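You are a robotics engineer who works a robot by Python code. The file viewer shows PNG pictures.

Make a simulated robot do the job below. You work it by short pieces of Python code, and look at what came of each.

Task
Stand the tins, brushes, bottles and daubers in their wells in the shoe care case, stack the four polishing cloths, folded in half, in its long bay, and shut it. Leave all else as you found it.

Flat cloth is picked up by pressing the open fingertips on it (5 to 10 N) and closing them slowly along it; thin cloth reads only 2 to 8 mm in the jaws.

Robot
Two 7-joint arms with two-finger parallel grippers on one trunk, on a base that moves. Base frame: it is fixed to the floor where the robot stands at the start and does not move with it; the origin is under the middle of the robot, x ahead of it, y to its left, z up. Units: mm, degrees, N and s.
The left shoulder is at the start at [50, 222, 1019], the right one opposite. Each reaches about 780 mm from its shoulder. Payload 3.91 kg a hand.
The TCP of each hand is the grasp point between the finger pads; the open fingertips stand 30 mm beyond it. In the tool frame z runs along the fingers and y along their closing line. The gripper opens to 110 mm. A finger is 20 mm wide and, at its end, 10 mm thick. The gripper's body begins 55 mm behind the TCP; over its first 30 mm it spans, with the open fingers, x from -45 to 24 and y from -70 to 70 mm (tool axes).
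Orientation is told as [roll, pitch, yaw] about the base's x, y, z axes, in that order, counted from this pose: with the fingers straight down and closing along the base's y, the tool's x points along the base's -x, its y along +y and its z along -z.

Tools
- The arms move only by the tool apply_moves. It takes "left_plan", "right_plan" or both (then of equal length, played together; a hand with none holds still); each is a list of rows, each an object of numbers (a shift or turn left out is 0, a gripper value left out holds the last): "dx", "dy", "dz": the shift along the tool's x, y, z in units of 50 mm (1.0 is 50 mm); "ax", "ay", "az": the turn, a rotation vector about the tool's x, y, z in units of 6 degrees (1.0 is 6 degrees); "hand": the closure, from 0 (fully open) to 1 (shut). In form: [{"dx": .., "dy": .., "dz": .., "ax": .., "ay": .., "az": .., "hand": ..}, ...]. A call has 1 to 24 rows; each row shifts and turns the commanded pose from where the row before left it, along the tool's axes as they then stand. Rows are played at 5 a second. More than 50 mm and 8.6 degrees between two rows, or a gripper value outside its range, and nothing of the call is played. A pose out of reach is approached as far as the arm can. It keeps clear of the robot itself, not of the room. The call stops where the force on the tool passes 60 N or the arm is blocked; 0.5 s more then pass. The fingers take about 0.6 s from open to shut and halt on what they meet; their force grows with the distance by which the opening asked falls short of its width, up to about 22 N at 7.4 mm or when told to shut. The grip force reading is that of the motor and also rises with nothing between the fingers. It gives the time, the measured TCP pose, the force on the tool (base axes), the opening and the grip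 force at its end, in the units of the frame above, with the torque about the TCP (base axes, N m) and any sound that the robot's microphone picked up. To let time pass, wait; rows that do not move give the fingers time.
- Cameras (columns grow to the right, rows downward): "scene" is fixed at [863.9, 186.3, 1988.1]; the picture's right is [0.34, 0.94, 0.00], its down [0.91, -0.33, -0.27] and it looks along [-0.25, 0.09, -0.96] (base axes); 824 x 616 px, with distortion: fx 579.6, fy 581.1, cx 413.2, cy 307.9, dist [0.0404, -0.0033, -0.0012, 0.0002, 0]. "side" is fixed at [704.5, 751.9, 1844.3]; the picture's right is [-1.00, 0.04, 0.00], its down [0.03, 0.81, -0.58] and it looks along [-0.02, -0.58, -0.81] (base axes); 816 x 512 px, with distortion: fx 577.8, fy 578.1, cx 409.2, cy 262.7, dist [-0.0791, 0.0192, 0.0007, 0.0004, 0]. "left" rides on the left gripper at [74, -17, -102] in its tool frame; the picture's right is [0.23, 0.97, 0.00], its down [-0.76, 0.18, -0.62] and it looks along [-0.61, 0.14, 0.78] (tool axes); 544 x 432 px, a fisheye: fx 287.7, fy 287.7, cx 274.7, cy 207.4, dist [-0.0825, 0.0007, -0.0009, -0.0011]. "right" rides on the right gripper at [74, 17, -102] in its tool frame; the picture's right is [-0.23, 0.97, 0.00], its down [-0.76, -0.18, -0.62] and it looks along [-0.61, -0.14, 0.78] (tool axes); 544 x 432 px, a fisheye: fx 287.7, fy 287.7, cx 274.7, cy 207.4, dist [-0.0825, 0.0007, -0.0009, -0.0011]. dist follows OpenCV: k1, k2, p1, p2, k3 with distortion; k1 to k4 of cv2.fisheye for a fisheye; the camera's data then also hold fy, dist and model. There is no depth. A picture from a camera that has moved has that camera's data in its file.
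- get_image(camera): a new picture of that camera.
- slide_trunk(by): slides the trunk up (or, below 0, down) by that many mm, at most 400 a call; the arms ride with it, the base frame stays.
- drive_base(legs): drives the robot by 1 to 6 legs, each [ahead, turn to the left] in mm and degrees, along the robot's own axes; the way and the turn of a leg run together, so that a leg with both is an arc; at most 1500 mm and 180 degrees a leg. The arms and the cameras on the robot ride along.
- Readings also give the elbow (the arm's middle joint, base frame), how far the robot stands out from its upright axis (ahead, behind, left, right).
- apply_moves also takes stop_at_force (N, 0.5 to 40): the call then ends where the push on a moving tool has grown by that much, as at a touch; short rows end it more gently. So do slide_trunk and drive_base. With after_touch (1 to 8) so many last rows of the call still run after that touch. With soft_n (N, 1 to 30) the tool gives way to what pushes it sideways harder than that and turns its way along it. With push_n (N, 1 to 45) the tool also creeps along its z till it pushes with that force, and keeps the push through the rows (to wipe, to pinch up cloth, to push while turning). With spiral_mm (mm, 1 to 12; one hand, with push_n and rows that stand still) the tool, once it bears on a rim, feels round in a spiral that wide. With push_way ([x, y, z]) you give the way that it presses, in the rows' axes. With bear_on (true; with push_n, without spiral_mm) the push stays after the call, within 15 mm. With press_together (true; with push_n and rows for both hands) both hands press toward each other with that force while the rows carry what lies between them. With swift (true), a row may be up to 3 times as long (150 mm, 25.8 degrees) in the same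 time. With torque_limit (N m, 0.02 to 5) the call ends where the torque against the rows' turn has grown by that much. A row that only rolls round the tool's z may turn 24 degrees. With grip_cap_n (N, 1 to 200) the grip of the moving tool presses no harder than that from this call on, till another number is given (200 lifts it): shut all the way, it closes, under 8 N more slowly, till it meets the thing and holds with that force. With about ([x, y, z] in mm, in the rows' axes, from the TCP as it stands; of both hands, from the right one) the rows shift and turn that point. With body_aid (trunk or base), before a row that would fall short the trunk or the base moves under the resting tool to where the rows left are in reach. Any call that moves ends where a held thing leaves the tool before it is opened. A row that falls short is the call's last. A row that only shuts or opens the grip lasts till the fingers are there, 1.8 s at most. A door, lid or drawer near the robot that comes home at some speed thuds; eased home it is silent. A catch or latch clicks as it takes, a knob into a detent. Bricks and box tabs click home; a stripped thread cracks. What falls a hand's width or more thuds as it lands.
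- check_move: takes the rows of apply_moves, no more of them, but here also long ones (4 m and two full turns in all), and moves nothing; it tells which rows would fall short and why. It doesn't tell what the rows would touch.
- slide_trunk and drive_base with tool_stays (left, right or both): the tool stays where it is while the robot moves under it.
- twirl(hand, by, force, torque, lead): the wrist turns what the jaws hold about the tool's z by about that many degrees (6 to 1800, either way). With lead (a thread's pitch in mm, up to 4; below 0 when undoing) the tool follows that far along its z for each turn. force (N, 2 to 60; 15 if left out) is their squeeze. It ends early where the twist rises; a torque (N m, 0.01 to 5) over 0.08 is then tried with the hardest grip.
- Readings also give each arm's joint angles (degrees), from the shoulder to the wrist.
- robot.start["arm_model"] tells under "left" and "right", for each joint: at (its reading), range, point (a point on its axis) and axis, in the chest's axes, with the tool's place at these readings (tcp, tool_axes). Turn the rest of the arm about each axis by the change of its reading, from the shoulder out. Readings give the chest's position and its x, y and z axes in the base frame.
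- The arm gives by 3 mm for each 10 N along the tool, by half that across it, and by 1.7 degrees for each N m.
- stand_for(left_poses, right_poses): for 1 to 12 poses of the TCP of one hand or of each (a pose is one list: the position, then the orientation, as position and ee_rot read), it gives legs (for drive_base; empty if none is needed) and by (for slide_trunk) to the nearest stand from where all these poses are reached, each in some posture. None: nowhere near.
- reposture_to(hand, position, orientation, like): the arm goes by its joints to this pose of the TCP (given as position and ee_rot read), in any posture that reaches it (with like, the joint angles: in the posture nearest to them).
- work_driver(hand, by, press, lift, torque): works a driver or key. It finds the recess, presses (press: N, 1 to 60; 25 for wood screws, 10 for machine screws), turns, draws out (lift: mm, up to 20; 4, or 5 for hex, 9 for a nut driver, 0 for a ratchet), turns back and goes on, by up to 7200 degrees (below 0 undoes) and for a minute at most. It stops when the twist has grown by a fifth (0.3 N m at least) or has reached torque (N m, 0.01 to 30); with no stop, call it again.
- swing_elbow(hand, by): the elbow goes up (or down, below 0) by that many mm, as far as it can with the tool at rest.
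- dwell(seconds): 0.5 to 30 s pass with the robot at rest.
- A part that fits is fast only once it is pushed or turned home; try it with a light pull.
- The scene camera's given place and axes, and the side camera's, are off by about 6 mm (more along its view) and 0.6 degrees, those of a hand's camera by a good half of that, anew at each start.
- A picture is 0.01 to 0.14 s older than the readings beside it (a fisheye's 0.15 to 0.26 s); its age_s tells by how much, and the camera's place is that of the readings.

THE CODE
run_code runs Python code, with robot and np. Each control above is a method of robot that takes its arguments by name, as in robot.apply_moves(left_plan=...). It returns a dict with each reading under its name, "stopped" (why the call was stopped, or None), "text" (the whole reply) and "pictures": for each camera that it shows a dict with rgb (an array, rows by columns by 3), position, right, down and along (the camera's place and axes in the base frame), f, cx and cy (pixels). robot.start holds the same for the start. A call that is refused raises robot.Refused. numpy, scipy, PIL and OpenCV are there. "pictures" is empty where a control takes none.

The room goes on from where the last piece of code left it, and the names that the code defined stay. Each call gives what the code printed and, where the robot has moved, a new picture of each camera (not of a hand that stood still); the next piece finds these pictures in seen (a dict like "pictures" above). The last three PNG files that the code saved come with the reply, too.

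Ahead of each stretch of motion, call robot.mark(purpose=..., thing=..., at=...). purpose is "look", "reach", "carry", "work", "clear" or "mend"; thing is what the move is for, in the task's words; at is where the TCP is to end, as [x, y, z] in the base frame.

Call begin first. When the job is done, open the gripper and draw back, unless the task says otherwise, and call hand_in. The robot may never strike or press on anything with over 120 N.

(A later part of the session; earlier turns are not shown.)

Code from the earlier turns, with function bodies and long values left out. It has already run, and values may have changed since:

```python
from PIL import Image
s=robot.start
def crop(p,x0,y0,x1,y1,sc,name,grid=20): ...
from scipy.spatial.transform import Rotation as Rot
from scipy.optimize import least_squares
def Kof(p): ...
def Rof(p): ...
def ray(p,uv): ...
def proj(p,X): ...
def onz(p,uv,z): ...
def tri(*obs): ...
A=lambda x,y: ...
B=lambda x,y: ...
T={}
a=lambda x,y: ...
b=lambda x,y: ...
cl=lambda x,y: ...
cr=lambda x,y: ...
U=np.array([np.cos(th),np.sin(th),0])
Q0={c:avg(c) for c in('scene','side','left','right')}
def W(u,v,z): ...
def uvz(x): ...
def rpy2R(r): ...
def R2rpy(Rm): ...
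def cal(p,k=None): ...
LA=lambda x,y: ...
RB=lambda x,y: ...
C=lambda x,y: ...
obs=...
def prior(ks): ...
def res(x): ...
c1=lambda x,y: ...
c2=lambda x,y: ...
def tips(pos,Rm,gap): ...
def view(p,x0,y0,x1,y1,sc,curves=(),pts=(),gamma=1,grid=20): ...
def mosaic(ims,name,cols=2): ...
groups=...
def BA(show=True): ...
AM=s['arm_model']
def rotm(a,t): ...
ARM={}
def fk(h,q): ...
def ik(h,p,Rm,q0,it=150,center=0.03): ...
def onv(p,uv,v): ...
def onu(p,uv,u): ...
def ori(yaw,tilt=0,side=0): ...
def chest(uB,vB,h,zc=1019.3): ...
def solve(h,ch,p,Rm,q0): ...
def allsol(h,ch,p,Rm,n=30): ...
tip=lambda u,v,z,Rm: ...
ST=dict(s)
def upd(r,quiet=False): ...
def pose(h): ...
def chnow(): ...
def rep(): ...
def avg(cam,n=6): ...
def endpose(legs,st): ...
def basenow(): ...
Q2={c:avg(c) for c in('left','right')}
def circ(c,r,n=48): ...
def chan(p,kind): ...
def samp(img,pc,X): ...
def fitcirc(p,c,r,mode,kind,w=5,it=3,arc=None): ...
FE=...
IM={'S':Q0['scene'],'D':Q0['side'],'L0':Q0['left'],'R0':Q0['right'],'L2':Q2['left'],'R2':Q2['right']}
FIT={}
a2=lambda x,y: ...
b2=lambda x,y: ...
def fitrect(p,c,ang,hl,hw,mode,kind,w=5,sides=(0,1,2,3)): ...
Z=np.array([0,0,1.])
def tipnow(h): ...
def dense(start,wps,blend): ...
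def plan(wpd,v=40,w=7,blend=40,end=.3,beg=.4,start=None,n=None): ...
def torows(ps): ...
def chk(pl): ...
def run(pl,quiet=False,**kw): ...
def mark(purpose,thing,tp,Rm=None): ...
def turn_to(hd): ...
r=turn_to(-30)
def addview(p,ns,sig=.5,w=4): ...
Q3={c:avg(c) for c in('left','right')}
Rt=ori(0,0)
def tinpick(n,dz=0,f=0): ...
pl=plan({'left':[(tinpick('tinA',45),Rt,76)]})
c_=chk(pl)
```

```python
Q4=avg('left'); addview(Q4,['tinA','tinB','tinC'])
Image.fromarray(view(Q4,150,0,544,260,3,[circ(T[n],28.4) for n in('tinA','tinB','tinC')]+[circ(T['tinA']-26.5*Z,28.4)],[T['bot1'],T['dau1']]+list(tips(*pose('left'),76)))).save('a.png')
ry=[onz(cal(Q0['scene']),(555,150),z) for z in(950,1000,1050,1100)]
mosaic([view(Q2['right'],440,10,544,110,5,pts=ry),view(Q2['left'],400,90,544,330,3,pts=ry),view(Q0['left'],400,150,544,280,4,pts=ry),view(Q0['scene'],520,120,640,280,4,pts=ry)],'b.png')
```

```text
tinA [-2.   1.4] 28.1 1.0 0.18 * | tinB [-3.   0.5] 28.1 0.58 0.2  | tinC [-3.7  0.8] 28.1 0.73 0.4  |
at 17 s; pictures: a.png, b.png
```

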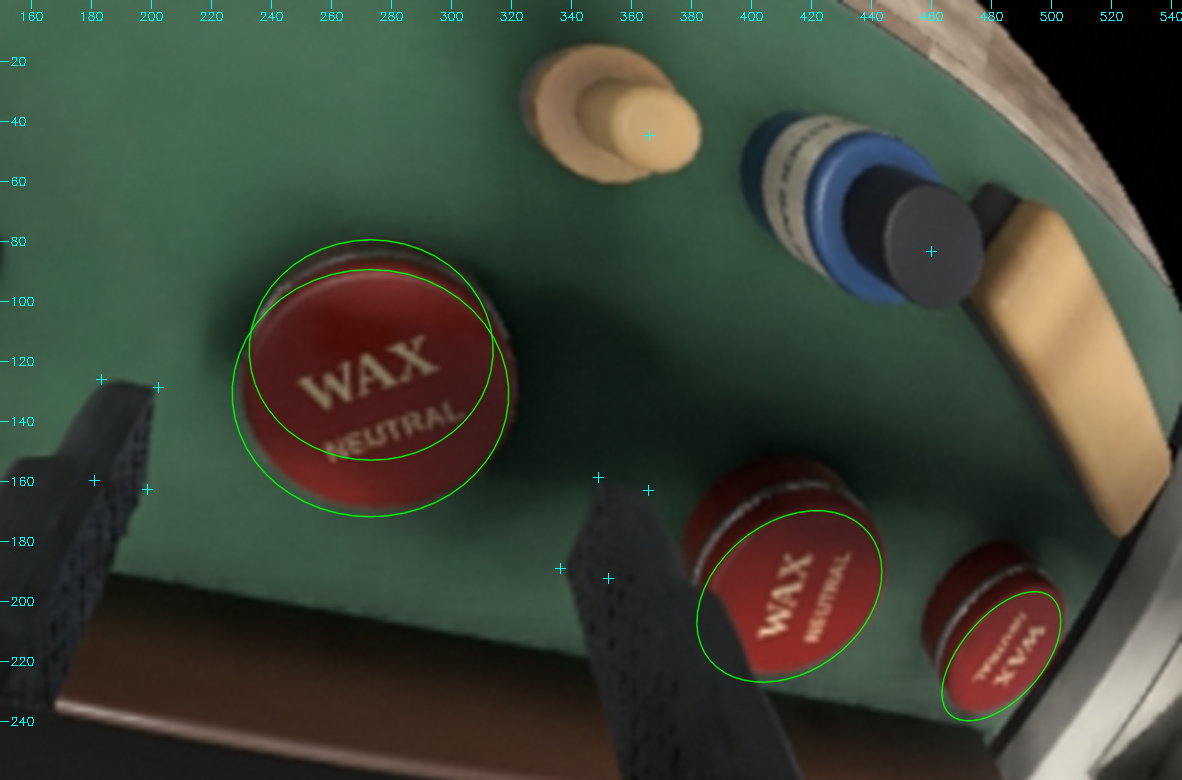

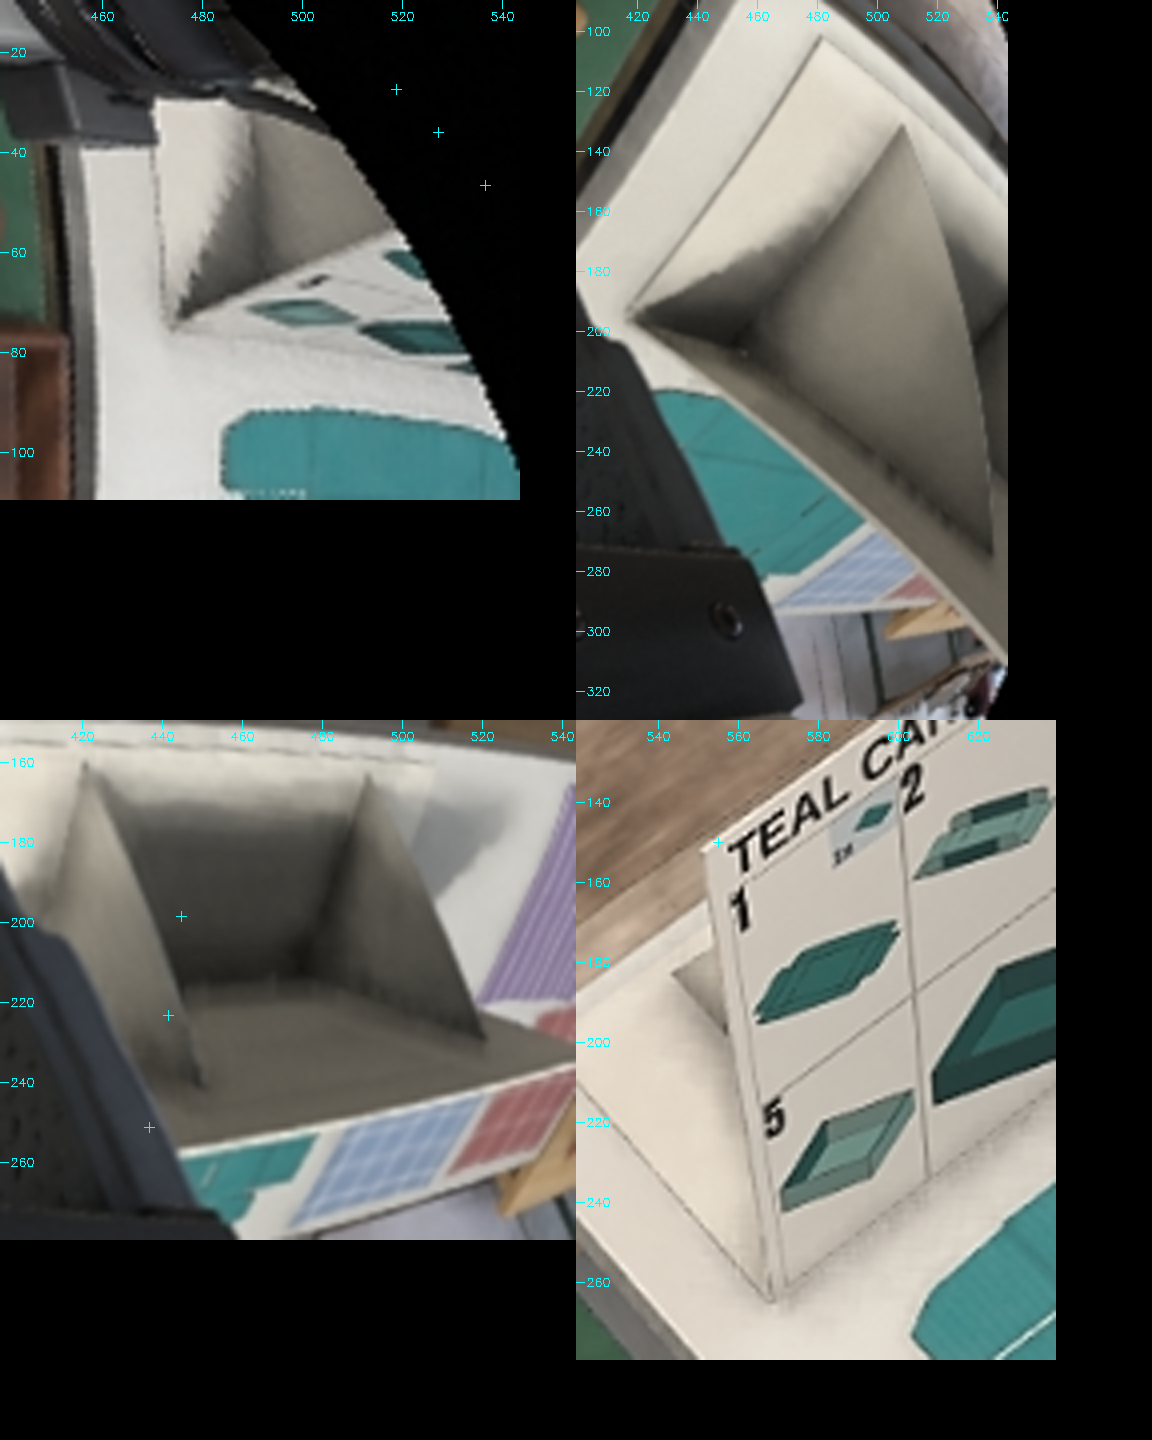

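```python
Sc=cal(Q0['scene'])
X,e=tri((Sc,(569,265)),(cal(Q2['right']),(474.5,76)),(cal(Q2['left']),(416,196)));print('base',uvz(X),e)
def planehit(p,uv1,uv2,q,uv):
    d=ray(p,[uv1,uv2]);n=np.cross(d[0],d[1]);dq=ray(q,uv)[0];t=(p['position']-q['position'])@n/(dq@n);return q['position']+t*dq
print('top via L0 top edge',uvz(planehit(cal(Q0['left']),(446,257.5),(542,237),Sc,(551.5,152))))
print('top via L2 side',uvz(planehit(cal(Q2['left']),(416,196),(543,311),Sc,(551.5,152))))
print('top via R2 side',uvz(planehit(cal(Q2['right']),(474.5,76),(521,56),Sc,(551.5,152))))
Sn=avg('scene');Dn=avg('side')
el=np.array(ST['left_elbow'])
mosaic([view(Sn,480,110,620,280,5,pts=[el]),view(Q0['scene'],480,110,620,280,5,pts=[el])],'a.png')
print(np.abs(Sn['flt']-Q0['scene']['flt'])[30:130,620:730].mean(),np.abs(Sn['flt']-Q0['scene']['flt'])[400:500,400:500].mean())
Image.fromarray(view(Dn,480,330,700,512,5,pts=[el])).save('b.png')
```

```text
base [755.4 443.2 804.5] [array([ 0.4, -0.2]), array([-0.6, -0.4]), array([0.3, 0.7])]
top via L0 top edge [ 605.3  443.1 1063.3]
top via L2 side [ 605.8  442.2 1064.8]
top via R2 side [ 606.4  441.1 1066.9]
0.61092806 0.65302086
at 17 s; pictures: a.png, b.png
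```

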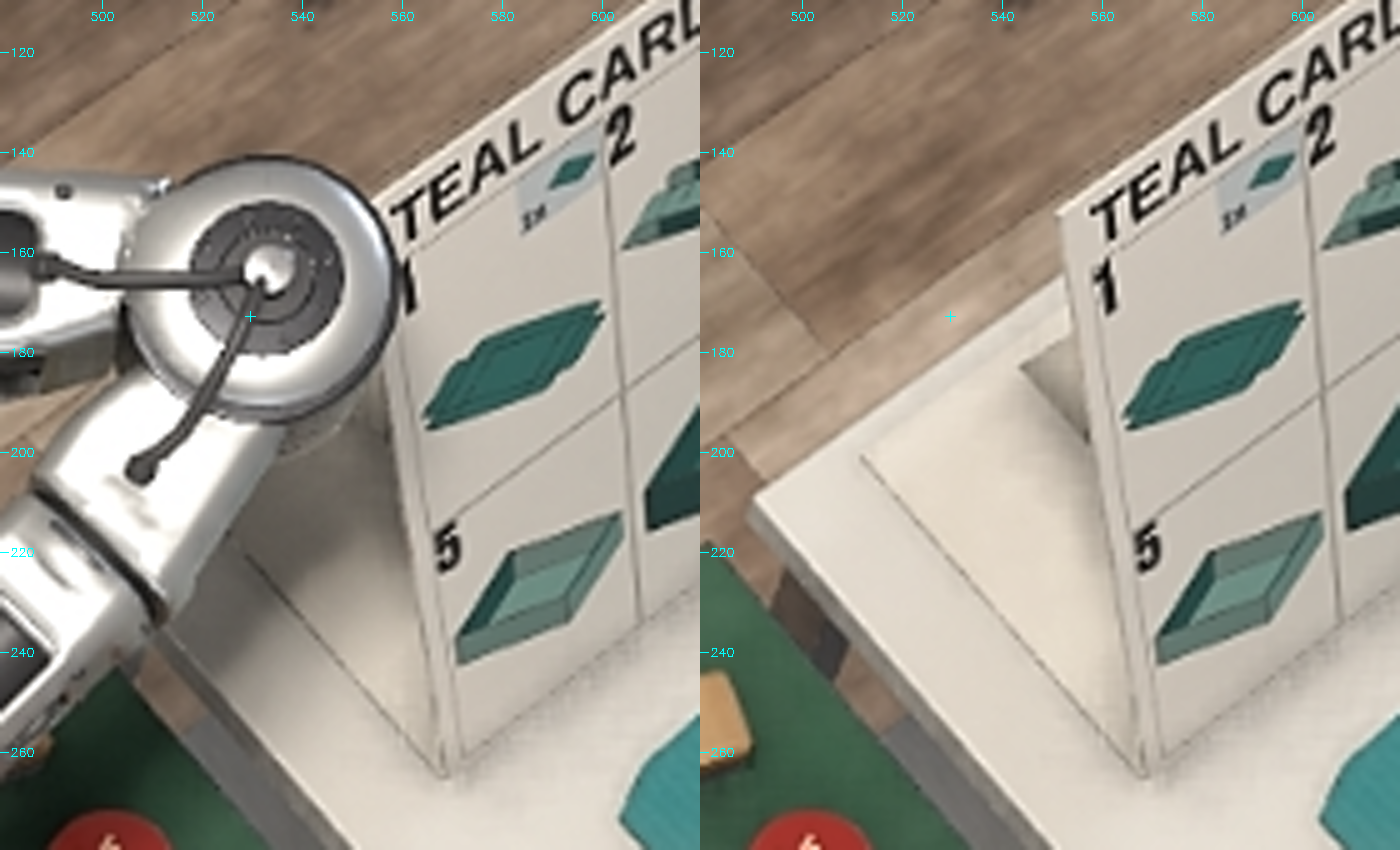

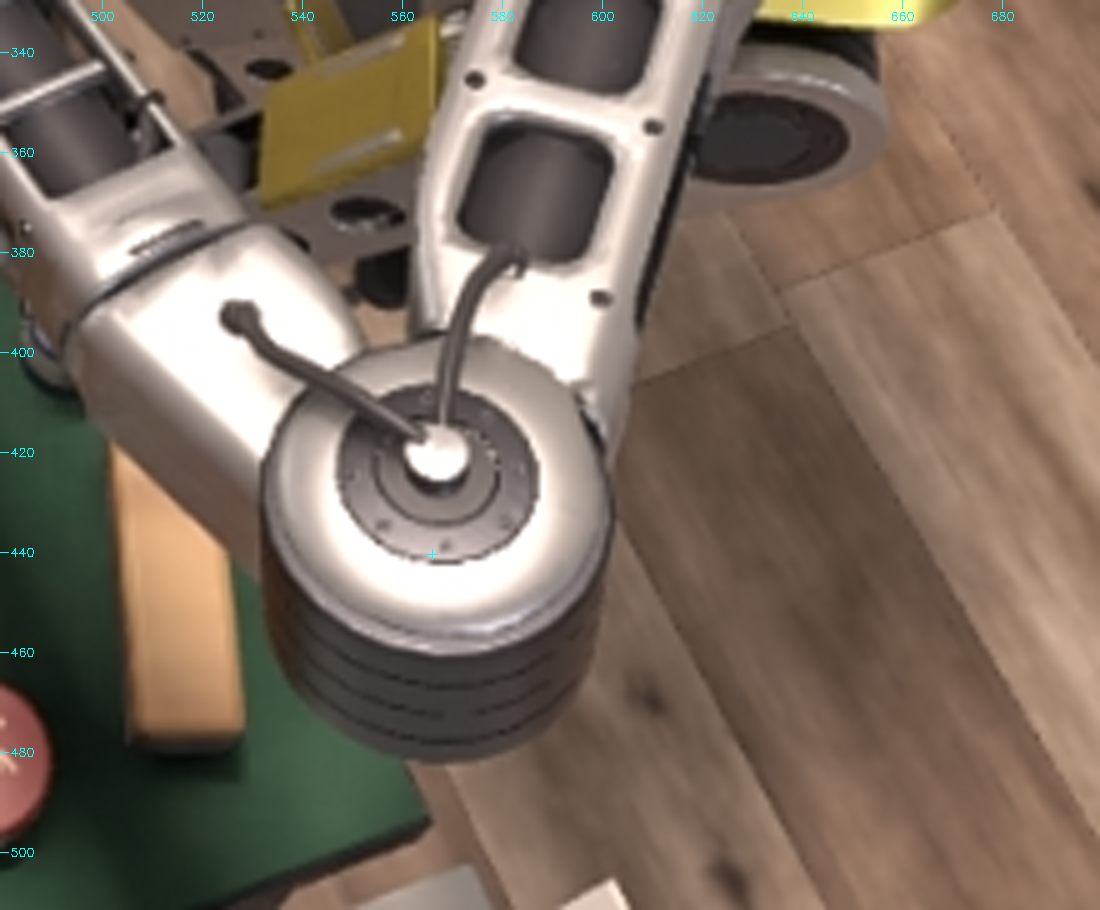

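```python
def follow(h,ps,q0=None,ch=None,center=0.0):
    c,Rc=ch or chnow();q=np.array(ST[h+'_joint angles'] if q0 is None else q0,float);out=[]
    for x,Rm in ps:
        q,e=ik(h,Rc.T@(x-30*Rm[:,2]-c),Rc.T@Rm,q,it=30,center=center);P=fk(h,q)[2]
        out.append((q,e,uvz(P@Rc.T+c)))
    return out
o=follow('left',pl['left_ps'],[135.9,59.8,-119.3,135.6,101.9,-78.8,70.4]);print(o[-1][0],o[-1][2][3],ST['left_joint angles'])
CARD=np.array([605,442,1065.])
def cardgap(P):
    pts=np.vstack([np.linspace(P[1],P[3],12),np.linspace(P[3],P[5],12)])
    cs=np.array([CARD+[150*a_,b_,-260*a_] for a_ in np.linspace(0,1,12) for b_ in(0,30,60,100)])
    return np.min(np.linalg.norm(pts[:,None]-cs[None],axis=2))
R00=ori(0,0)
pl=plan({'left':[(W(677,80,791),R00),(W(677,80,865),R00),(W(821,283,865),R00),(W(821,283,800),R00),(W(821,283,850),R00),(W(701,200,850),R00),(W(701,200,791),R00),(W(701,200,865),R00),(W(919,283,865),R00),(W(919,283,800),R00)]})
for q,e,P in follow('left',pl['left_ps'])[::2]: print(q.round(),round(e,1),P[3].round(),round(cardgap(P)))
```

```text
[ 123.5   76.4 -136.4  134.1   85.9  -75.    84.6] [ 630.4  354.9 1132.1] [115.2, 78.4, -127.2, 134.3, 84.7, -77.5, 84.3]
[ 115.   78. -127.  134.   85.  -78.   84.] 0.0 [ 628.  359. 1119.] 102
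[ 117.   79. -127.  134.   86.  -79.   83.] 0.0 [ 626.  361. 1120.] 101
[ 122.   91. -125.  127.   88.  -88.   66.] 0.0 [ 583.  395. 1095.] 60
[ 123.   97. -123.  115.   87.  -92.   48.] 0.0 [ 560.  408. 1079.] 58
[ 123.   97. -123.   99.   86.  -91.   33.] 0.0 [ 558.  409. 1078.] 53
[ 122.   97. -125.   97.   86.  -87.   30.] 0.0 [ 559.  408. 1078.] 52
[ 122.  104. -122.  116.   83.  -93.   43.] 0.0 [ 530.  419. 1059.] 66
[ 120.  106. -127.  129.   78.  -89.   54.] 0.0 [ 518.  423. 1054.] 81
[ 123.  105. -121.  125.   84.  -95.   52.] 0.0 [ 527.  420. 1057.] 73
[ 123.   96. -123.  106.   87.  -91.   40.] 0.0 [ 563.  406. 1081.] 57
[ 121.   84. -127.   83.   93.  -85.   27.] 0.0 [ 606.  379. 1111.] 78
[ 111.   74. -129.   64.  104.  -75.   16.] 0.0 [ 644.  342. 1121.] 121
[ 105.   72. -130.   62.  107.  -70.   15.] 0.0 [ 651.  335. 1114.] 126
at 17 s; pictures: none, as the robot has not moved
```

```python
obs['dau1'].append((Q4,(150+656/3-.5,129/3-.5),1.)); obs['bot1'].append((Q4,(150+934/3-.5,246/3-.5),1.))
obs['tinA'][-1]=obs['tinA'][-1][:2]+(1.,)
BA(False);print({n:uvz(T[n]) for n in('tinA','w_t1','bot1','dau1')}); addview(Q4,['tinA'],0)
f=fitcirc(Q4,T['tinA'],28.4,'fall','red');g=np.r_[(f[0][:2]+T['tinA'][:2])/2,T['tinA'][2]-11]
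mark('reach','tin',g,R00)
r=upd(robot.swing_elbow(hand='left',by=110))
pl=plan({'left':[(g,R00)]},v=25)
def still(n=1,**k): return [dict(dx=0.,**k) for i in range(n)]
pl['left']+=still(1,hand=1.)
r=run(pl)
```

```text
scene [ 0.3 -0.1  3.2] [-5.5  1.3  4.8]
side [-1.4 -0.3 -4.4] [-2.6  0.6  0.9]
left [-0.1  1.   6.3] [-3.8  0.8  1. ]
right [ 1.5  3.3 -2.7] [-1.9 -1.2  2.3]
fixed [0.7 2.8] [0.9 0.6] [-1.5 -0.3] [-0.7 -1.8] [ 0.7 -0.3] [-0.  -0.1] [-0.1  0.8] [-0.  -0.4] [0.4 0.1] [ 0.1 -0.1] [0.1 0.2] [-0.1 -0. ] [0.3 0.4] [0.1 0.2] [ 0.1 -0.3] [ 0.  -0.3]
{'tinA': array([675.9,  80.4, 802.9]), 'w_t1': array([820.2, 283.1, 797.7]), 'bot1': array([600.7, 166.6, 834.5]), 'dau1': array([605. , 109.5, 830. ])}
tinA [-1.5  1. ] 28.1 1.0 0.18 * | 
t 17.6 stopped None | chest [ 269.4  -25.1 1098.9] head -29.47 [266.5, 57.9, -12.4]
  left tip [676.1  80.3 836.7] rpy [-0.2, -0.2, 17.0] F [1.4 0.3 0.7] gap 76.0 gf 0.1 q [ 127   76 -140  134   86  -74   85] el [ 630.  354. 1138.]
  right tip [ 603.6 -250.8 1253.3] rpy [0.0, 0.0, -12.4] F [-0.6 -0.  -2.7] gap 110.0 gf 0.1 q [ 151    0 -124   50  155 -111   43] el [ 346. -304. 1354.]
  >> ["left joints allow a turn about the tool's z of: [260.0, -80.0]", 'stops so far: 1']
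t 19.6 stopped None | chest [ 269.6  -25.  1098.9] head -29.47 [266.5, 58.0, -12.4]
  left tip [675.7  81.2 791.4] rpy [0.1, 0.2, 16.9] F [-0.3 -0.   0.5] gap 55.0 gf 22.2 q [ 111   75 -134  132   78  -69   86] el [ 640.  347. 1119.]
  right tip [ 603.8 -250.8 1253.2] rpy [0.0, 0.0, -12.5] F [-0.5  0.1 -2.6] gap 110.0 gf 0.1 q [ 151    0 -124   50  155 -111   43] el [ 346. -304. 1354.]
at 20 s; pictures: scene, left, side
```

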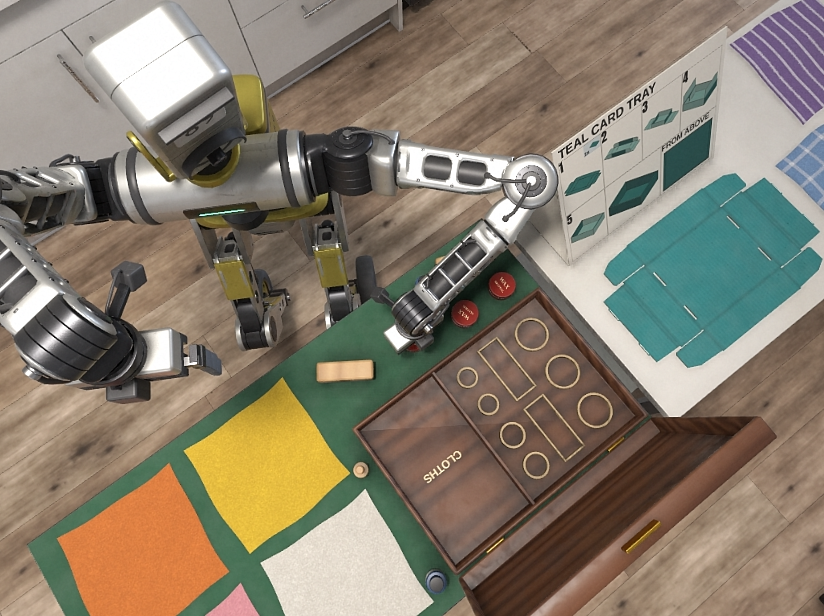

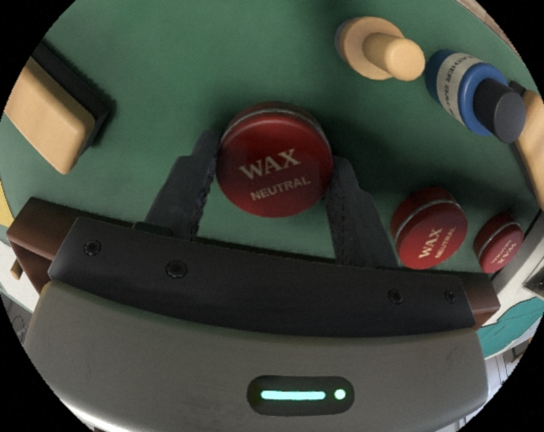

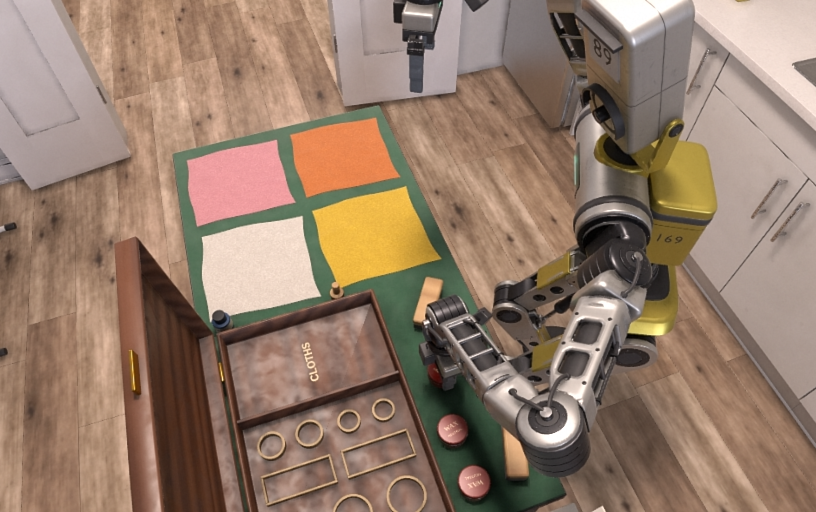

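```python
for h in ARM:
    ARM[h]['rng0']=np.array(AM[h]['range']); ARM[h]['rng']=ARM[h]['rng0']+np.array([6,-6])
R20=ori(5,22);RB1=ori(56,18);RB1p=ori(0,18);RB2=ori(71,0)
for dz in(70,100):
    c,Rc=chnow();ch=(c+dz*Z,Rc);x,Rm=tipnow('left')
    wps=[(W(821,283,865),R00),(W(821,283,800),R00),(W(821,283,850),R00),(W(701,200,850),ori(0,10)),(W(701,200,791),ori(0,10)),(W(701,200,865),ori(0,10)),(W(919,283,865),ori(0,10)),(W(919,283,800),ori(0,10)),(W(919,283,850),ori(0,10)),
     (W(701,301,850),R20),(W(701,301,791),R20),(W(701,301,865),R20),(W(1017,283,865),R20),(W(1017,283,800),R20),(W(1017,283,865),R20),(W(648,-73,865),RB1),(W(648,-73,795),RB1),(W(648,-73,870),RB1),(W(993,195,870),RB1p),(W(993,195,802),RB1p),(W(993,195,860),RB1p),(W(607,269,860),RB2),(W(607,269,795),RB2),(W(607,269,870),RB2),(W(845,195,870),R00),(W(845,195,802),R00)]
    q=ST['left_joint angles'];st=(x+dz*Z,Rm)
    for wp in wps:
        pl=plan({'left':[wp]},start={'left':st});o=follow('left',pl['left_ps'],q,ch);q=o[-1][0];st=wp
        print(dz,uvz(wp[0]),q.round(),'err',round(max(t[1] for t in o),1),'gap',round(min(cardgap(t[2]) for t in o)),o[-1][2][3].round())
Q5=avg('left');f=fitcirc(Q5,T['tinA'],28.4,'fall','red');print(uvz(f[0]),f[1:],uvz(tipnow('left')[0]))
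```

```text
70 [821. 283. 865.] [ 118.   95. -132.   94.   87.  -77.   30.] err 0.0 gap 96 [ 568.  404. 1153.]
70 [821. 283. 800.] [ 111.   88. -141.   88.   92.  -60.   29.] err 0.0 gap 97 [ 593.  388. 1163.]
70 [821. 283. 850.] [ 118.   93. -135.   93.   88.  -73.   30.] err 0.0 gap 97 [ 572.  402. 1155.]
70 [701. 200. 850.] [ 114.  111. -134.  134.   61.  -76.   59.] err 0.0 gap 84 [ 495.  429. 1119.]
70 [701. 200. 791.] [ 105.  101. -141.  128.   53.  -60.   68.] err 0.0 gap 95 [ 533.  420. 1142.]
70 [701. 200. 865.] [ 108.  110. -126.  135.   64.  -76.   60.] err 0.0 gap 95 [ 496.  430. 1131.]
70 [919. 283. 865.] [ 108.   81. -129.   76.   94.  -61.   24.] err 0.0 gap 93 [ 621.  366. 1177.]
70 [919. 283. 800.] [  97.   75. -132.   70.  101.  -48.   22.] err 0.0 gap 136 [ 642.  346. 1167.]
70 [919. 283. 850.] [ 106.   80. -131.   75.   96.  -58.   23.] err 0.0 gap 138 [ 625.  362. 1176.]
70 [701. 301. 850.] [ 104.  134. -123.  133.   52.  -64.   43.] err 0.1 gap 77 [ 371.  432. 1110.]
70 [701. 301. 791.] [ 109.  132. -138.  126.   42.  -56.   46.] err 0.0 gap 123 [ 384.  430. 1094.]
70 [701. 301. 865.] [ 103.  134. -120.  134.   55.  -65.   42.] err 0.0 gap 123 [ 370.  433. 1115.]
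70 [1017.  283.  865.] [ 100.   66. -132.   55.  105.  -45.   21.] err 0.0 gap 78 [ 670.  310. 1178.]
70 [1017.  283.  800.] [  86.   61. -129.   46.  114.  -37.   16.] err 0.0 gap 186 [ 683.  287. 1144.]
70 [1017.  283.  865.] [ 100.   66. -133.   55.  106.  -45.   21.] err 0.1 gap 186 [ 670.  310. 1179.]
70 [648. -73. 865.] [  68.   32.  -85.  116.   66. -109.  166.] err 5.5 gap 177 [ 704.  147. 1070.]
70 [648. -73. 795.] [  60.   30.  -88.  110.   56. -103.  165.] err 5.5 gap 296 [ 689.  147. 1035.]
70 [648. -73. 870.] [  68.   32.  -85.  116.   67. -109.  166.] err 6.4 gap 296 [ 705.  147. 1074.]
70 [993. 195. 870.] [ 74.  67. -84.  66.  79. -64.  31.] err 6.4 gap 145 [ 667.  312. 1134.]
70 [993. 195. 802.] [ 67.  62. -86.  59.  80. -54.  30.] err 0.0 gap 160 [ 672.  295. 1109.]
70 [993. 195. 860.] [ 73.  66. -85.  65.  79. -62.  31.] err 0.0 gap 160 [ 667.  310. 1131.]
70 [607. 269. 860.] [ 64. 124. -99. 138.  77. -59. 116.] err 5.4 gap 109 [ 429.  436. 1231.]
70 [607. 269. 795.] [  64.  115. -113.  133.   62.  -49.  127.] err 5.4 gap 120 [ 473.  435. 1209.]
70 [607. 269. 870.] [ 65. 125. -97. 138.  80. -61. 115.] err 8.0 gap 120 [ 424.  435. 1233.]
70 [845. 195. 870.] [ 70.  81. -82.  93.  86. -78.  41.] err 8.0 gap 110 [ 620.  366. 1149.]
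70 [845. 195. 802.] [ 64.  77. -86.  88.  85. -68.  41.] err 0.0 gap 113 [ 631.  354. 1132.]
100 [821. 283. 865.] [ 115.   92. -135.   92.   89.  -69.   30.] err 0.0 gap 122 [ 577.  399. 1188.]
100 [821. 283. 800.] [ 103.   83. -141.   85.   96.  -52.   29.] err 0.0 gap 123 [ 610.  375. 1194.]
100 [821. 283. 850.] [ 112.   90. -136.   90.   90.  -65.   30.] err 0.0 gap 125 [ 583.  395. 1190.]
100 [701. 200. 850.] [ 109.  106. -137.  131.   57.  -67.   63.] err 0.0 gap 107 [ 511.  426. 1162.]
100 [701. 200. 791.] [  97.   94. -141.  124.   49.  -52.   76.] err 0.0 gap 114 [ 562.  407. 1182.]
100 [701. 200. 865.] [ 102.  106. -128.  132.   60.  -68.   63.] err 0.0 gap 115 [ 511.  428. 1174.]
100 [919. 283. 865.] [ 101.   79. -128.   74.   96.  -56.   23.] err 0.0 gap 117 [ 629.  359. 1201.]
100 [919. 283. 800.] [  89.   72. -130.   66.  105.  -44.   20.] err 0.0 gap 161 [ 652.  334. 1184.]
100 [919. 283. 850.] [  99.   77. -129.   72.   98.  -53.   23.] err 0.0 gap 163 [ 634.  354. 1199.]
100 [701. 301. 850.] [  99.  129. -128.  129.   47.  -54.   50.] err 0.1 gap 92 [ 393.  438. 1161.]
100 [701. 301. 791.] [  97.  119. -141.  122.   35.  -43.   64.] err 0.0 gap 107 [ 439.  440. 1167.]
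100 [701. 301. 865.] [  88.  126. -120.  131.   49.  -51.   54.] err 0.0 gap 107 [ 405.  442. 1195.]
100 [1017.  283.  865.] [  87.   66. -117.   52.  101.  -45.   21.] err 0.0 gap 102 [ 671.  308. 1182.]
100 [1017.  283.  800.] [  74.   59. -115.   40.  110.  -38.   14.] err 0.0 gap 190 [ 682.  280. 1143.]
100 [1017.  283.  865.] [  87.   66. -118.   52.  101.  -45.   21.] err 0.1 gap 190 [ 671.  308. 1182.]
100 [648. -73. 865.] [  62.   31.  -85.  114.   61. -108.  166.] err 0.1 gap 180 [ 695.  146. 1078.]
100 [648. -73. 795.] [  57.   30.  -90.  106.   53. -100.  164.] err 0.0 gap 298 [ 682.  146. 1052.]
100 [648. -73. 870.] [  63.   31.  -84.  114.   61. -109.  166.] err 0.4 gap 298 [ 696.  146. 1080.]
100 [993. 195. 870.] [ 70.  65. -83.  63.  78. -60.  31.] err 0.4 gap 159 [ 668.  306. 1151.]
100 [993. 195. 802.] [ 63.  60. -84.  55.  80. -51.  29.] err 0.0 gap 173 [ 674.  284. 1123.]
100 [993. 195. 860.] [ 69.  65. -84.  62.  78. -59.  31.] err 0.0 gap 174 [ 669.  303. 1148.]
100 [607. 269. 860.] [  57.  119. -101.  137.   69.  -51.  124.] err 0.0 gap 131 [ 458.  432. 1266.]
100 [607. 269. 795.] [  57.  108. -113.  129.   57.  -43.  134.] err 0.0 gap 120 [ 506.  428. 1234.]
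100 [607. 269. 870.] [  57.  121. -100.  138.   71.  -53.  122.] err 0.0 gap 120 [ 451.  432. 1270.]
100 [845. 195. 870.] [ 65.  80. -81.  91.  85. -74.  41.] err 0.0 gap 131 [ 624.  362. 1170.]
100 [845. 195. 802.] [ 58.  75. -85.  84.  84. -64.  40.] err 0.0 gap 130 [ 635.  347. 1149.]
[676.2  81.4 802.9] (np.float64(28.52901434494067), np.float64(0.8166666666666667), np.float64(0.16129440608414736)) [675.7  81.2 791.4]
at 20 s; pictures: none, as the robot has not moved
```

```python
def inhand(h,X):
    x,Rm=tipnow(h); return Rm.T@(X-x)
offA=inhand('left',f[0]);print(offA)
def placepose(well,off,Rm,ztop):  # tip place that puts the held point over the well at height ztop
    return np.r_[well[:2],ztop]-Rm@off
g=placepose(T['w_t1'],offA,R00,811)
mark('carry','tin',g,R00)
upd(robot.slide_trunk(by=100),True)
pl=plan({'left':[(g+72*Z,R00),(g+30*Z,R00)]},blend=35);c_=chk(pl);print(c_)
if 'short' not in c_: run(pl)
def tinview(well,name='a.png'):
    p=avg('left');x,Rm=tipnow('left');X=x+Rm@offA
    ft=fitcirc(p,X,28.5,'fall','red',w=4);print('tin',uvz(ft[0]),np.round(ft[1:],2),'inhand',inhand('left',ft[0]))
    addview(p,['w_t1','w_t2','w_t3','w_d1','w_d2','w_b1','w_b2'],0)
    Image.fromarray(view(p,120,0,440,260,4,[circ(ft[0],28.5)]+[circ(T[n],{'w_d':19.5,'w_b':23.5,'w_t':32.9}[n[:3]]) for n in FE if n[0]=='w'],gamma=.7)).save(name)
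    return p,ft
Q6,ft=tinview('w_t1')
```

```text
[ -0.5   0.2 -11.5]
every row is in reach
  >> ["left joints allow a turn about the tool's z of: [200.0, -140.0]", 'stops so far: 1']
t 23.5 stopped None | chest [ 269.6  -25.  1197.6] head -29.47 [266.5, 58.0, -12.4]
  left tip [819.5 284.1 830.4] rpy [0.0, -0.2, 16.9] F [ 0.9 -0.3  1.1] gap 55.0 gf 22.3 q [  98   89 -127   89   90  -61   30] el [ 589.  391. 1189.]
  right tip [ 603.9 -250.5 1352.9] rpy [0.0, 0.0, -12.5] F [ 0.7 -0.3 -3.8] gap 110.0 gf 0.0 q [ 151    0 -124   50  155 -111   43] el [ 347. -303. 1452.]
tin [819.9 284.  841.9] [28.6  0.7  0.3] inhand [ -0.4  -0.1 -11.5]
w_t1 [-0.6  0.4] 32.1 0.55 0.53  | w_t2 [-3.5  0.2] 32.2 0.57 0.38  | w_t3 [ 2.4 -4.1] 28.9 0.3 0.39  | w_d1 [-1.1  2.6] 19.3 1.0 0.41  | w_d2 [-1.6  2.4] 19.0 1.0 0.22 * | w_b1 [1.2 2.8] 25.7 0.32 0.23  | w_b2 [3.4 0.8] 19.3 0.28 1.35  |
at 24 s; pictures: scene, right, left, side, a.png
```

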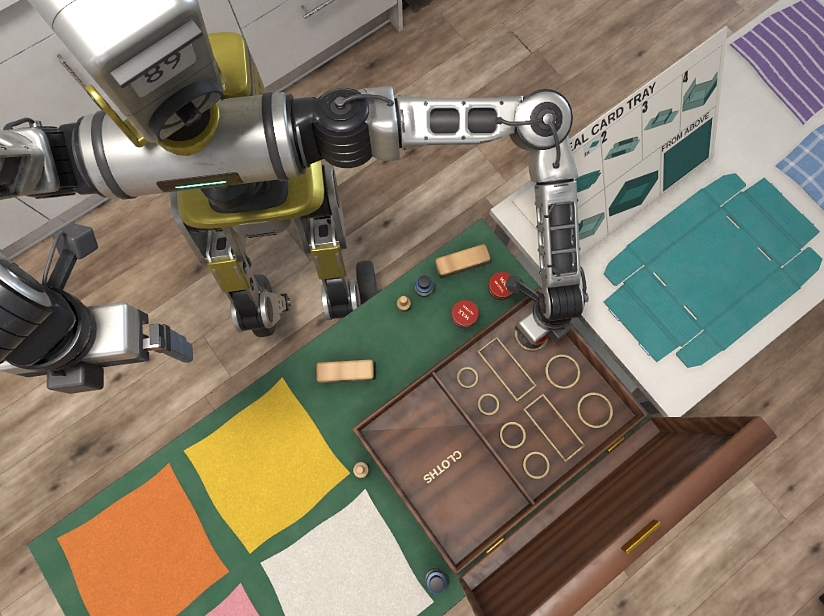

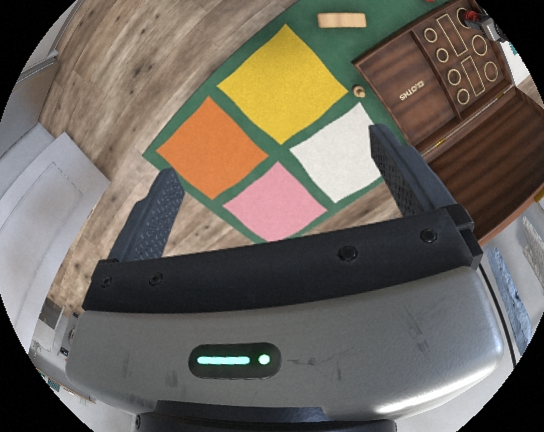

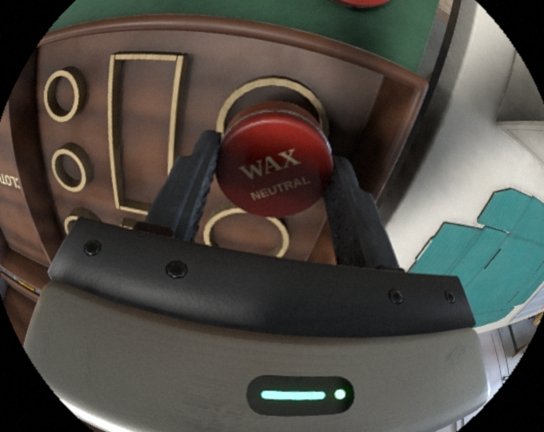

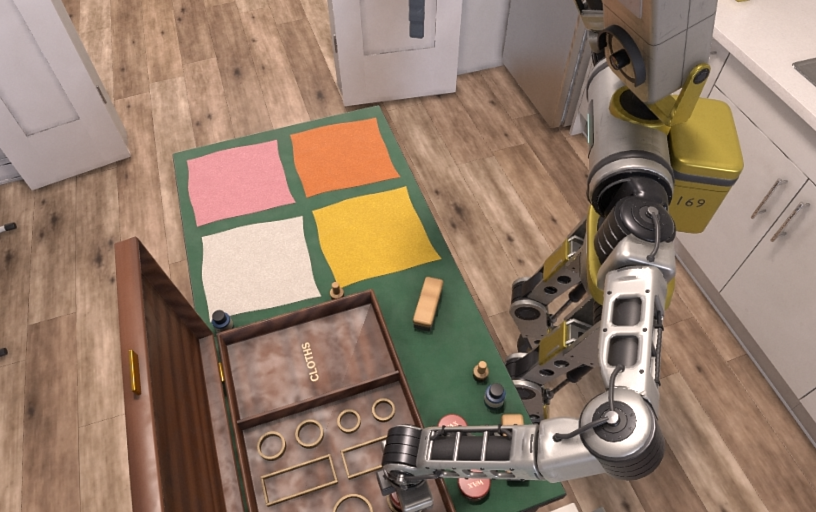

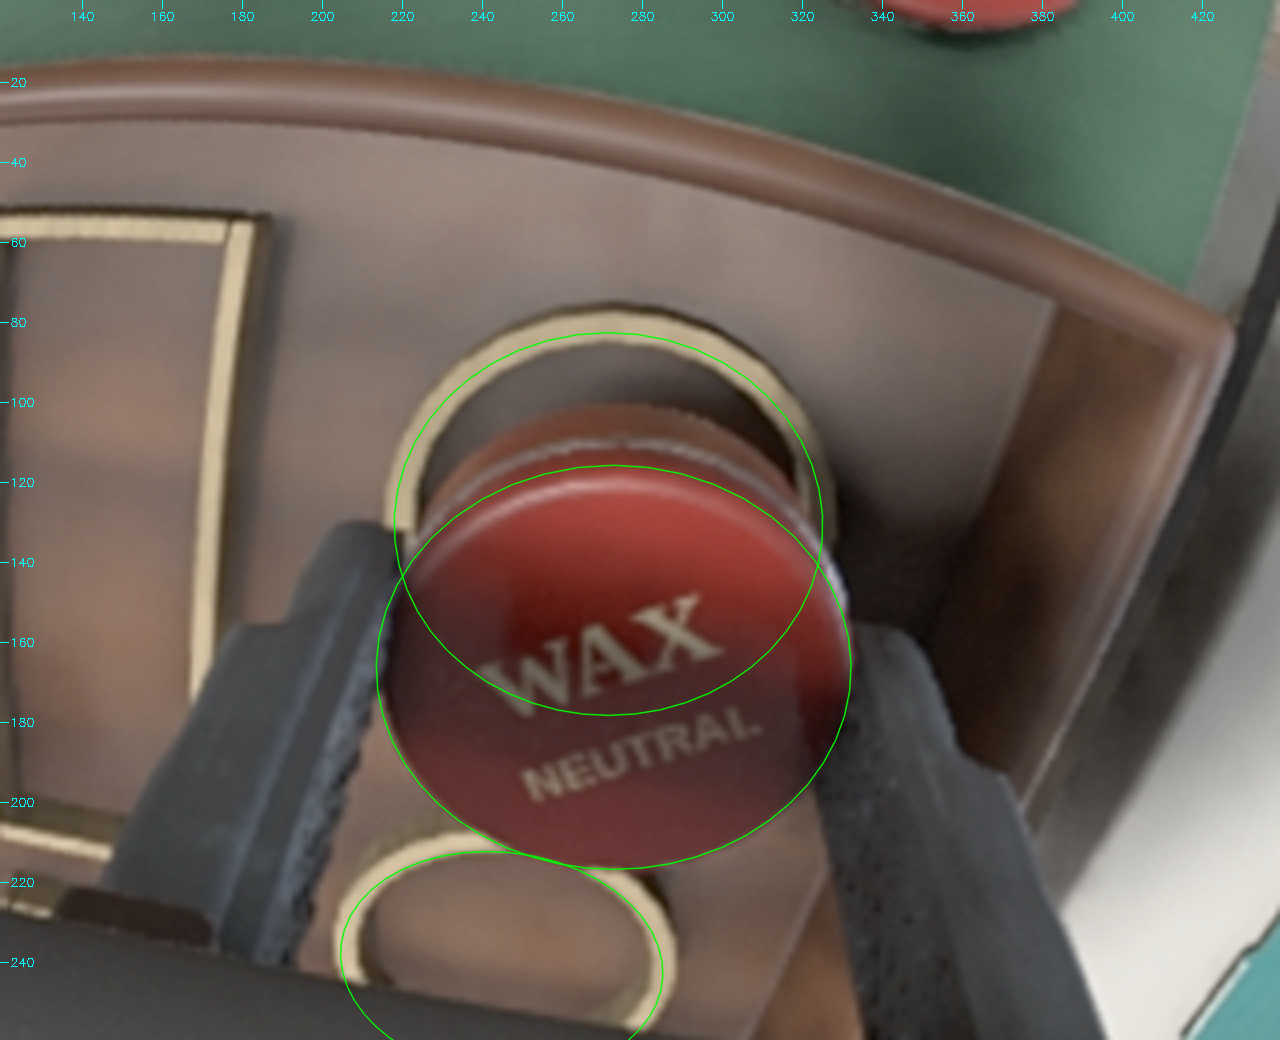

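```python
def fitring(p,c,r,w=4,fixr=True):
    img=chan(p,'g');pc=cal(p);c=np.array(c,float);a_=np.linspace(0,2*np.pi,90,endpoint=False);n=np.c_[np.cos(a_),np.sin(a_),0*a_]
    t=np.arange(-w-4,w+4.01,.1)
    for k in range(3):
        I=np.log(5+np.maximum(0,samp(img,pc,c+n[:,None,:]*(r+t)[None,:,None])));dI=np.gradient(I,axis=1)*10
        from scipy.ndimage import gaussian_filter1d as gf
        dI=gf(dI,3,axis=1);up=dI[:,:-40];dn=-dI[:,40:];sc=np.sqrt(np.clip(up,0,None)*np.clip(dn,0,None));tc=t[20:-20];j=sc.argmax(1);st=sc.max(1)
        ok=(st>max(.12,.5*np.percentile(st,85)))&(np.abs(tc[j])<w)
        if ok.sum()<12: return None
        Am=np.c_[n[ok,:2],np.ones(ok.sum())*(not fixr)];o=least_squares(lambda x:np.r_[Am@x-tc[j[ok]],x[2]*1e-3],np.zeros(3),loss='cauchy',f_scale=.4)
        c[:2]+=o.x[:2];r+=o.x[2]
    return c,r,ok.mean(),np.median(np.abs(o.fun))
RR={'w_d':19.5,'w_b':23.5,'w_t':32.9}
for z in(797.7,796,794.5):
    for n in('w_t1','w_t2','w_d1','w_d2'):
        f=fitring(Q6,np.r_[T[n][:2],z],RR[n[:3]],w=5);f2=fitring(Q6,f[0],RR[n[:3]],fixr=False);print(z,n,uvz(f[0]),uvz(f[0]-T[n])[:2],np.round(f[2:],2),round(f2[1],2))
for n in('w_t1','w_t2','w_d1','w_d2'):
    f=fitring(Q6,T[n],RR[n[:3]],w=5);obs[n].append((Q6,proj(cal(Q6),f[0])[0],.7))
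BA(False);print({n:uvz(T[n]) for n in FE})
x,Rm=tipnow('left');ft=fitcirc(Q6,x+Rm@offA,28.5,'fall','red',w=4);print('tin',uvz(ft[0]),np.round(ft[1:],2),inhand('left',ft[0]))
f=fitring(Q6,T['w_t1'],32.9);print(uvz(f[0]))
```

```text
797.7 w_t1 [819.4 283.7 797.7] [-0.8  0.6] [0.6 0.2] 31.8
797.7 w_t2 [916.  282.9 797.7] [-2.2  0.2] [0.5 0.3] 32.29
797.7 w_d1 [809.1 121.  797.7] [-0.7  2.1] [1.  0.4] 19.11
797.7 w_d2 [876.4 120.7 797.7] [-1.4  2. ] [1.  0.4] 19.09
796 w_t1 [819.8 283.6 796. ] [-0.4  0.5] [0.6 0.2] 32.15
796 w_t2 [917.3 283.2 796. ] [-0.9  0.5] [0.5 0.2] 32.65
796 w_d1 [809.8 119.5 796. ] [-0.   0.6] [1.  0.2] 19.31
796 w_d2 [877.8 119.3 796. ] [-0.   0.6] [1.  0.2] 19.29
794.5 w_t1 [820.2 283.5 794.5] [-0.   0.5] [0.6 0.1] 32.45
794.5 w_t2 [918.4 283.3 794.5] [0.2 0.6] [0.5 0.1] 32.94
794.5 w_d1 [810.3 118.1 794.5] [ 0.5 -0.8] [1.  0.1] 19.49
794.5 w_d2 [879.  117.9 794.5] [ 1.2 -0.8] [1.  0.1] 19.47
scene [ 1.  -0.1  3.5] [-5.3  0.9  4.3]
side [-1.   0.5 -4.5] [-2.3  0.5  0.2]
left [-0.   1.4  5.9] [-2.9  1.1  0.2]
right [ 1.5  3.3 -2.5] [-1.5 -0.9  1.9]
fixed [0.9 2.5] [1.1 0.4] [-1.9 -0.3] [-1.2 -1.8] [ 0.5 -0.3] [-0.2 -0.2] [-0.1  0.8] [ 0.  -0.4] [0.5 0.1] [ 0.2 -0.1] [0.1 0.2] [-0.1 -0. ] [0.2 0.5] [-0.1  0.2] [ 0.2 -0.3] [ 0.1 -0.3]
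{'w_d1': array([809.5, 119.3, 797.5]), 'w_d2': array([877.5, 119.1, 797.5]), 'w_b1': array([953.8, 118.8, 797.7]), 'w_b2': array([1025.9,  118.7,  797.5]), 'w_t1': array([819.7, 283.6, 797.2]), 'w_t2': array([917.6, 283.2, 797.2]), 'w_t3': array([1015.8,  282.8,  797.4]), 'tinA': array([675.6,  80.5, 802.7]), 'tinB': array([700.5, 199.7, 802.9]), 'tinC': array([699.7, 301.4, 802.9])}
tin [820.  284.1 841.9] [28.7  0.7  0.3] [ -0.5   0.1 -11.5]
[819.4 283.6 797.2]
at 24 s; pictures: none, as the robot has not moved
```

```python
x,Rm=tipnow('left');g=W(819.6,283.6,797.5)
def lower(h,g,Rm,f=7,v=10,**k):
    pl=plan({h:[(g,Rm)]},v=v,end=.25,beg=1);pl[h]+=still(2);return run(pl,stop_at_force=f,**k)
r=lower('left',g,R00)
Q7=avg('left');Image.fromarray(view(Q7,180,60,380,240,5,gamma=.7)).save('a.png')
```

```text
>> ['left_mean force: [-0.04, -0.07, 5.87]', 'right_mean force: [1.16, -0.78, -4.09]', "left joints allow a turn about the tool's z of: [200.0, -140.0]", 'stops so far: 1']
t 25.7 stopped None | chest [ 269.2  -25.1 1197.6] head -29.47 [266.5, 58.0, -12.4]
  left tip [819.2 283.4 799.3] rpy [0.0, 0.1, 17.3] F [-0.4  0.   4.5] gap 55.0 gf 21.8 q [  93   85 -129   86   94  -54   29] el [ 605.  380. 1187.]
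  right tip [ 603.6 -250.6 1352.9] rpy [0.0, 0.0, -12.5] F [ 0.9 -1.2 -4.1] gap 110.0 gf 0.0 q [ 151    0 -124   50  155 -111   43] el [ 347. -303. 1452.]
at 26 s; pictures: scene, left, side, a.png
```

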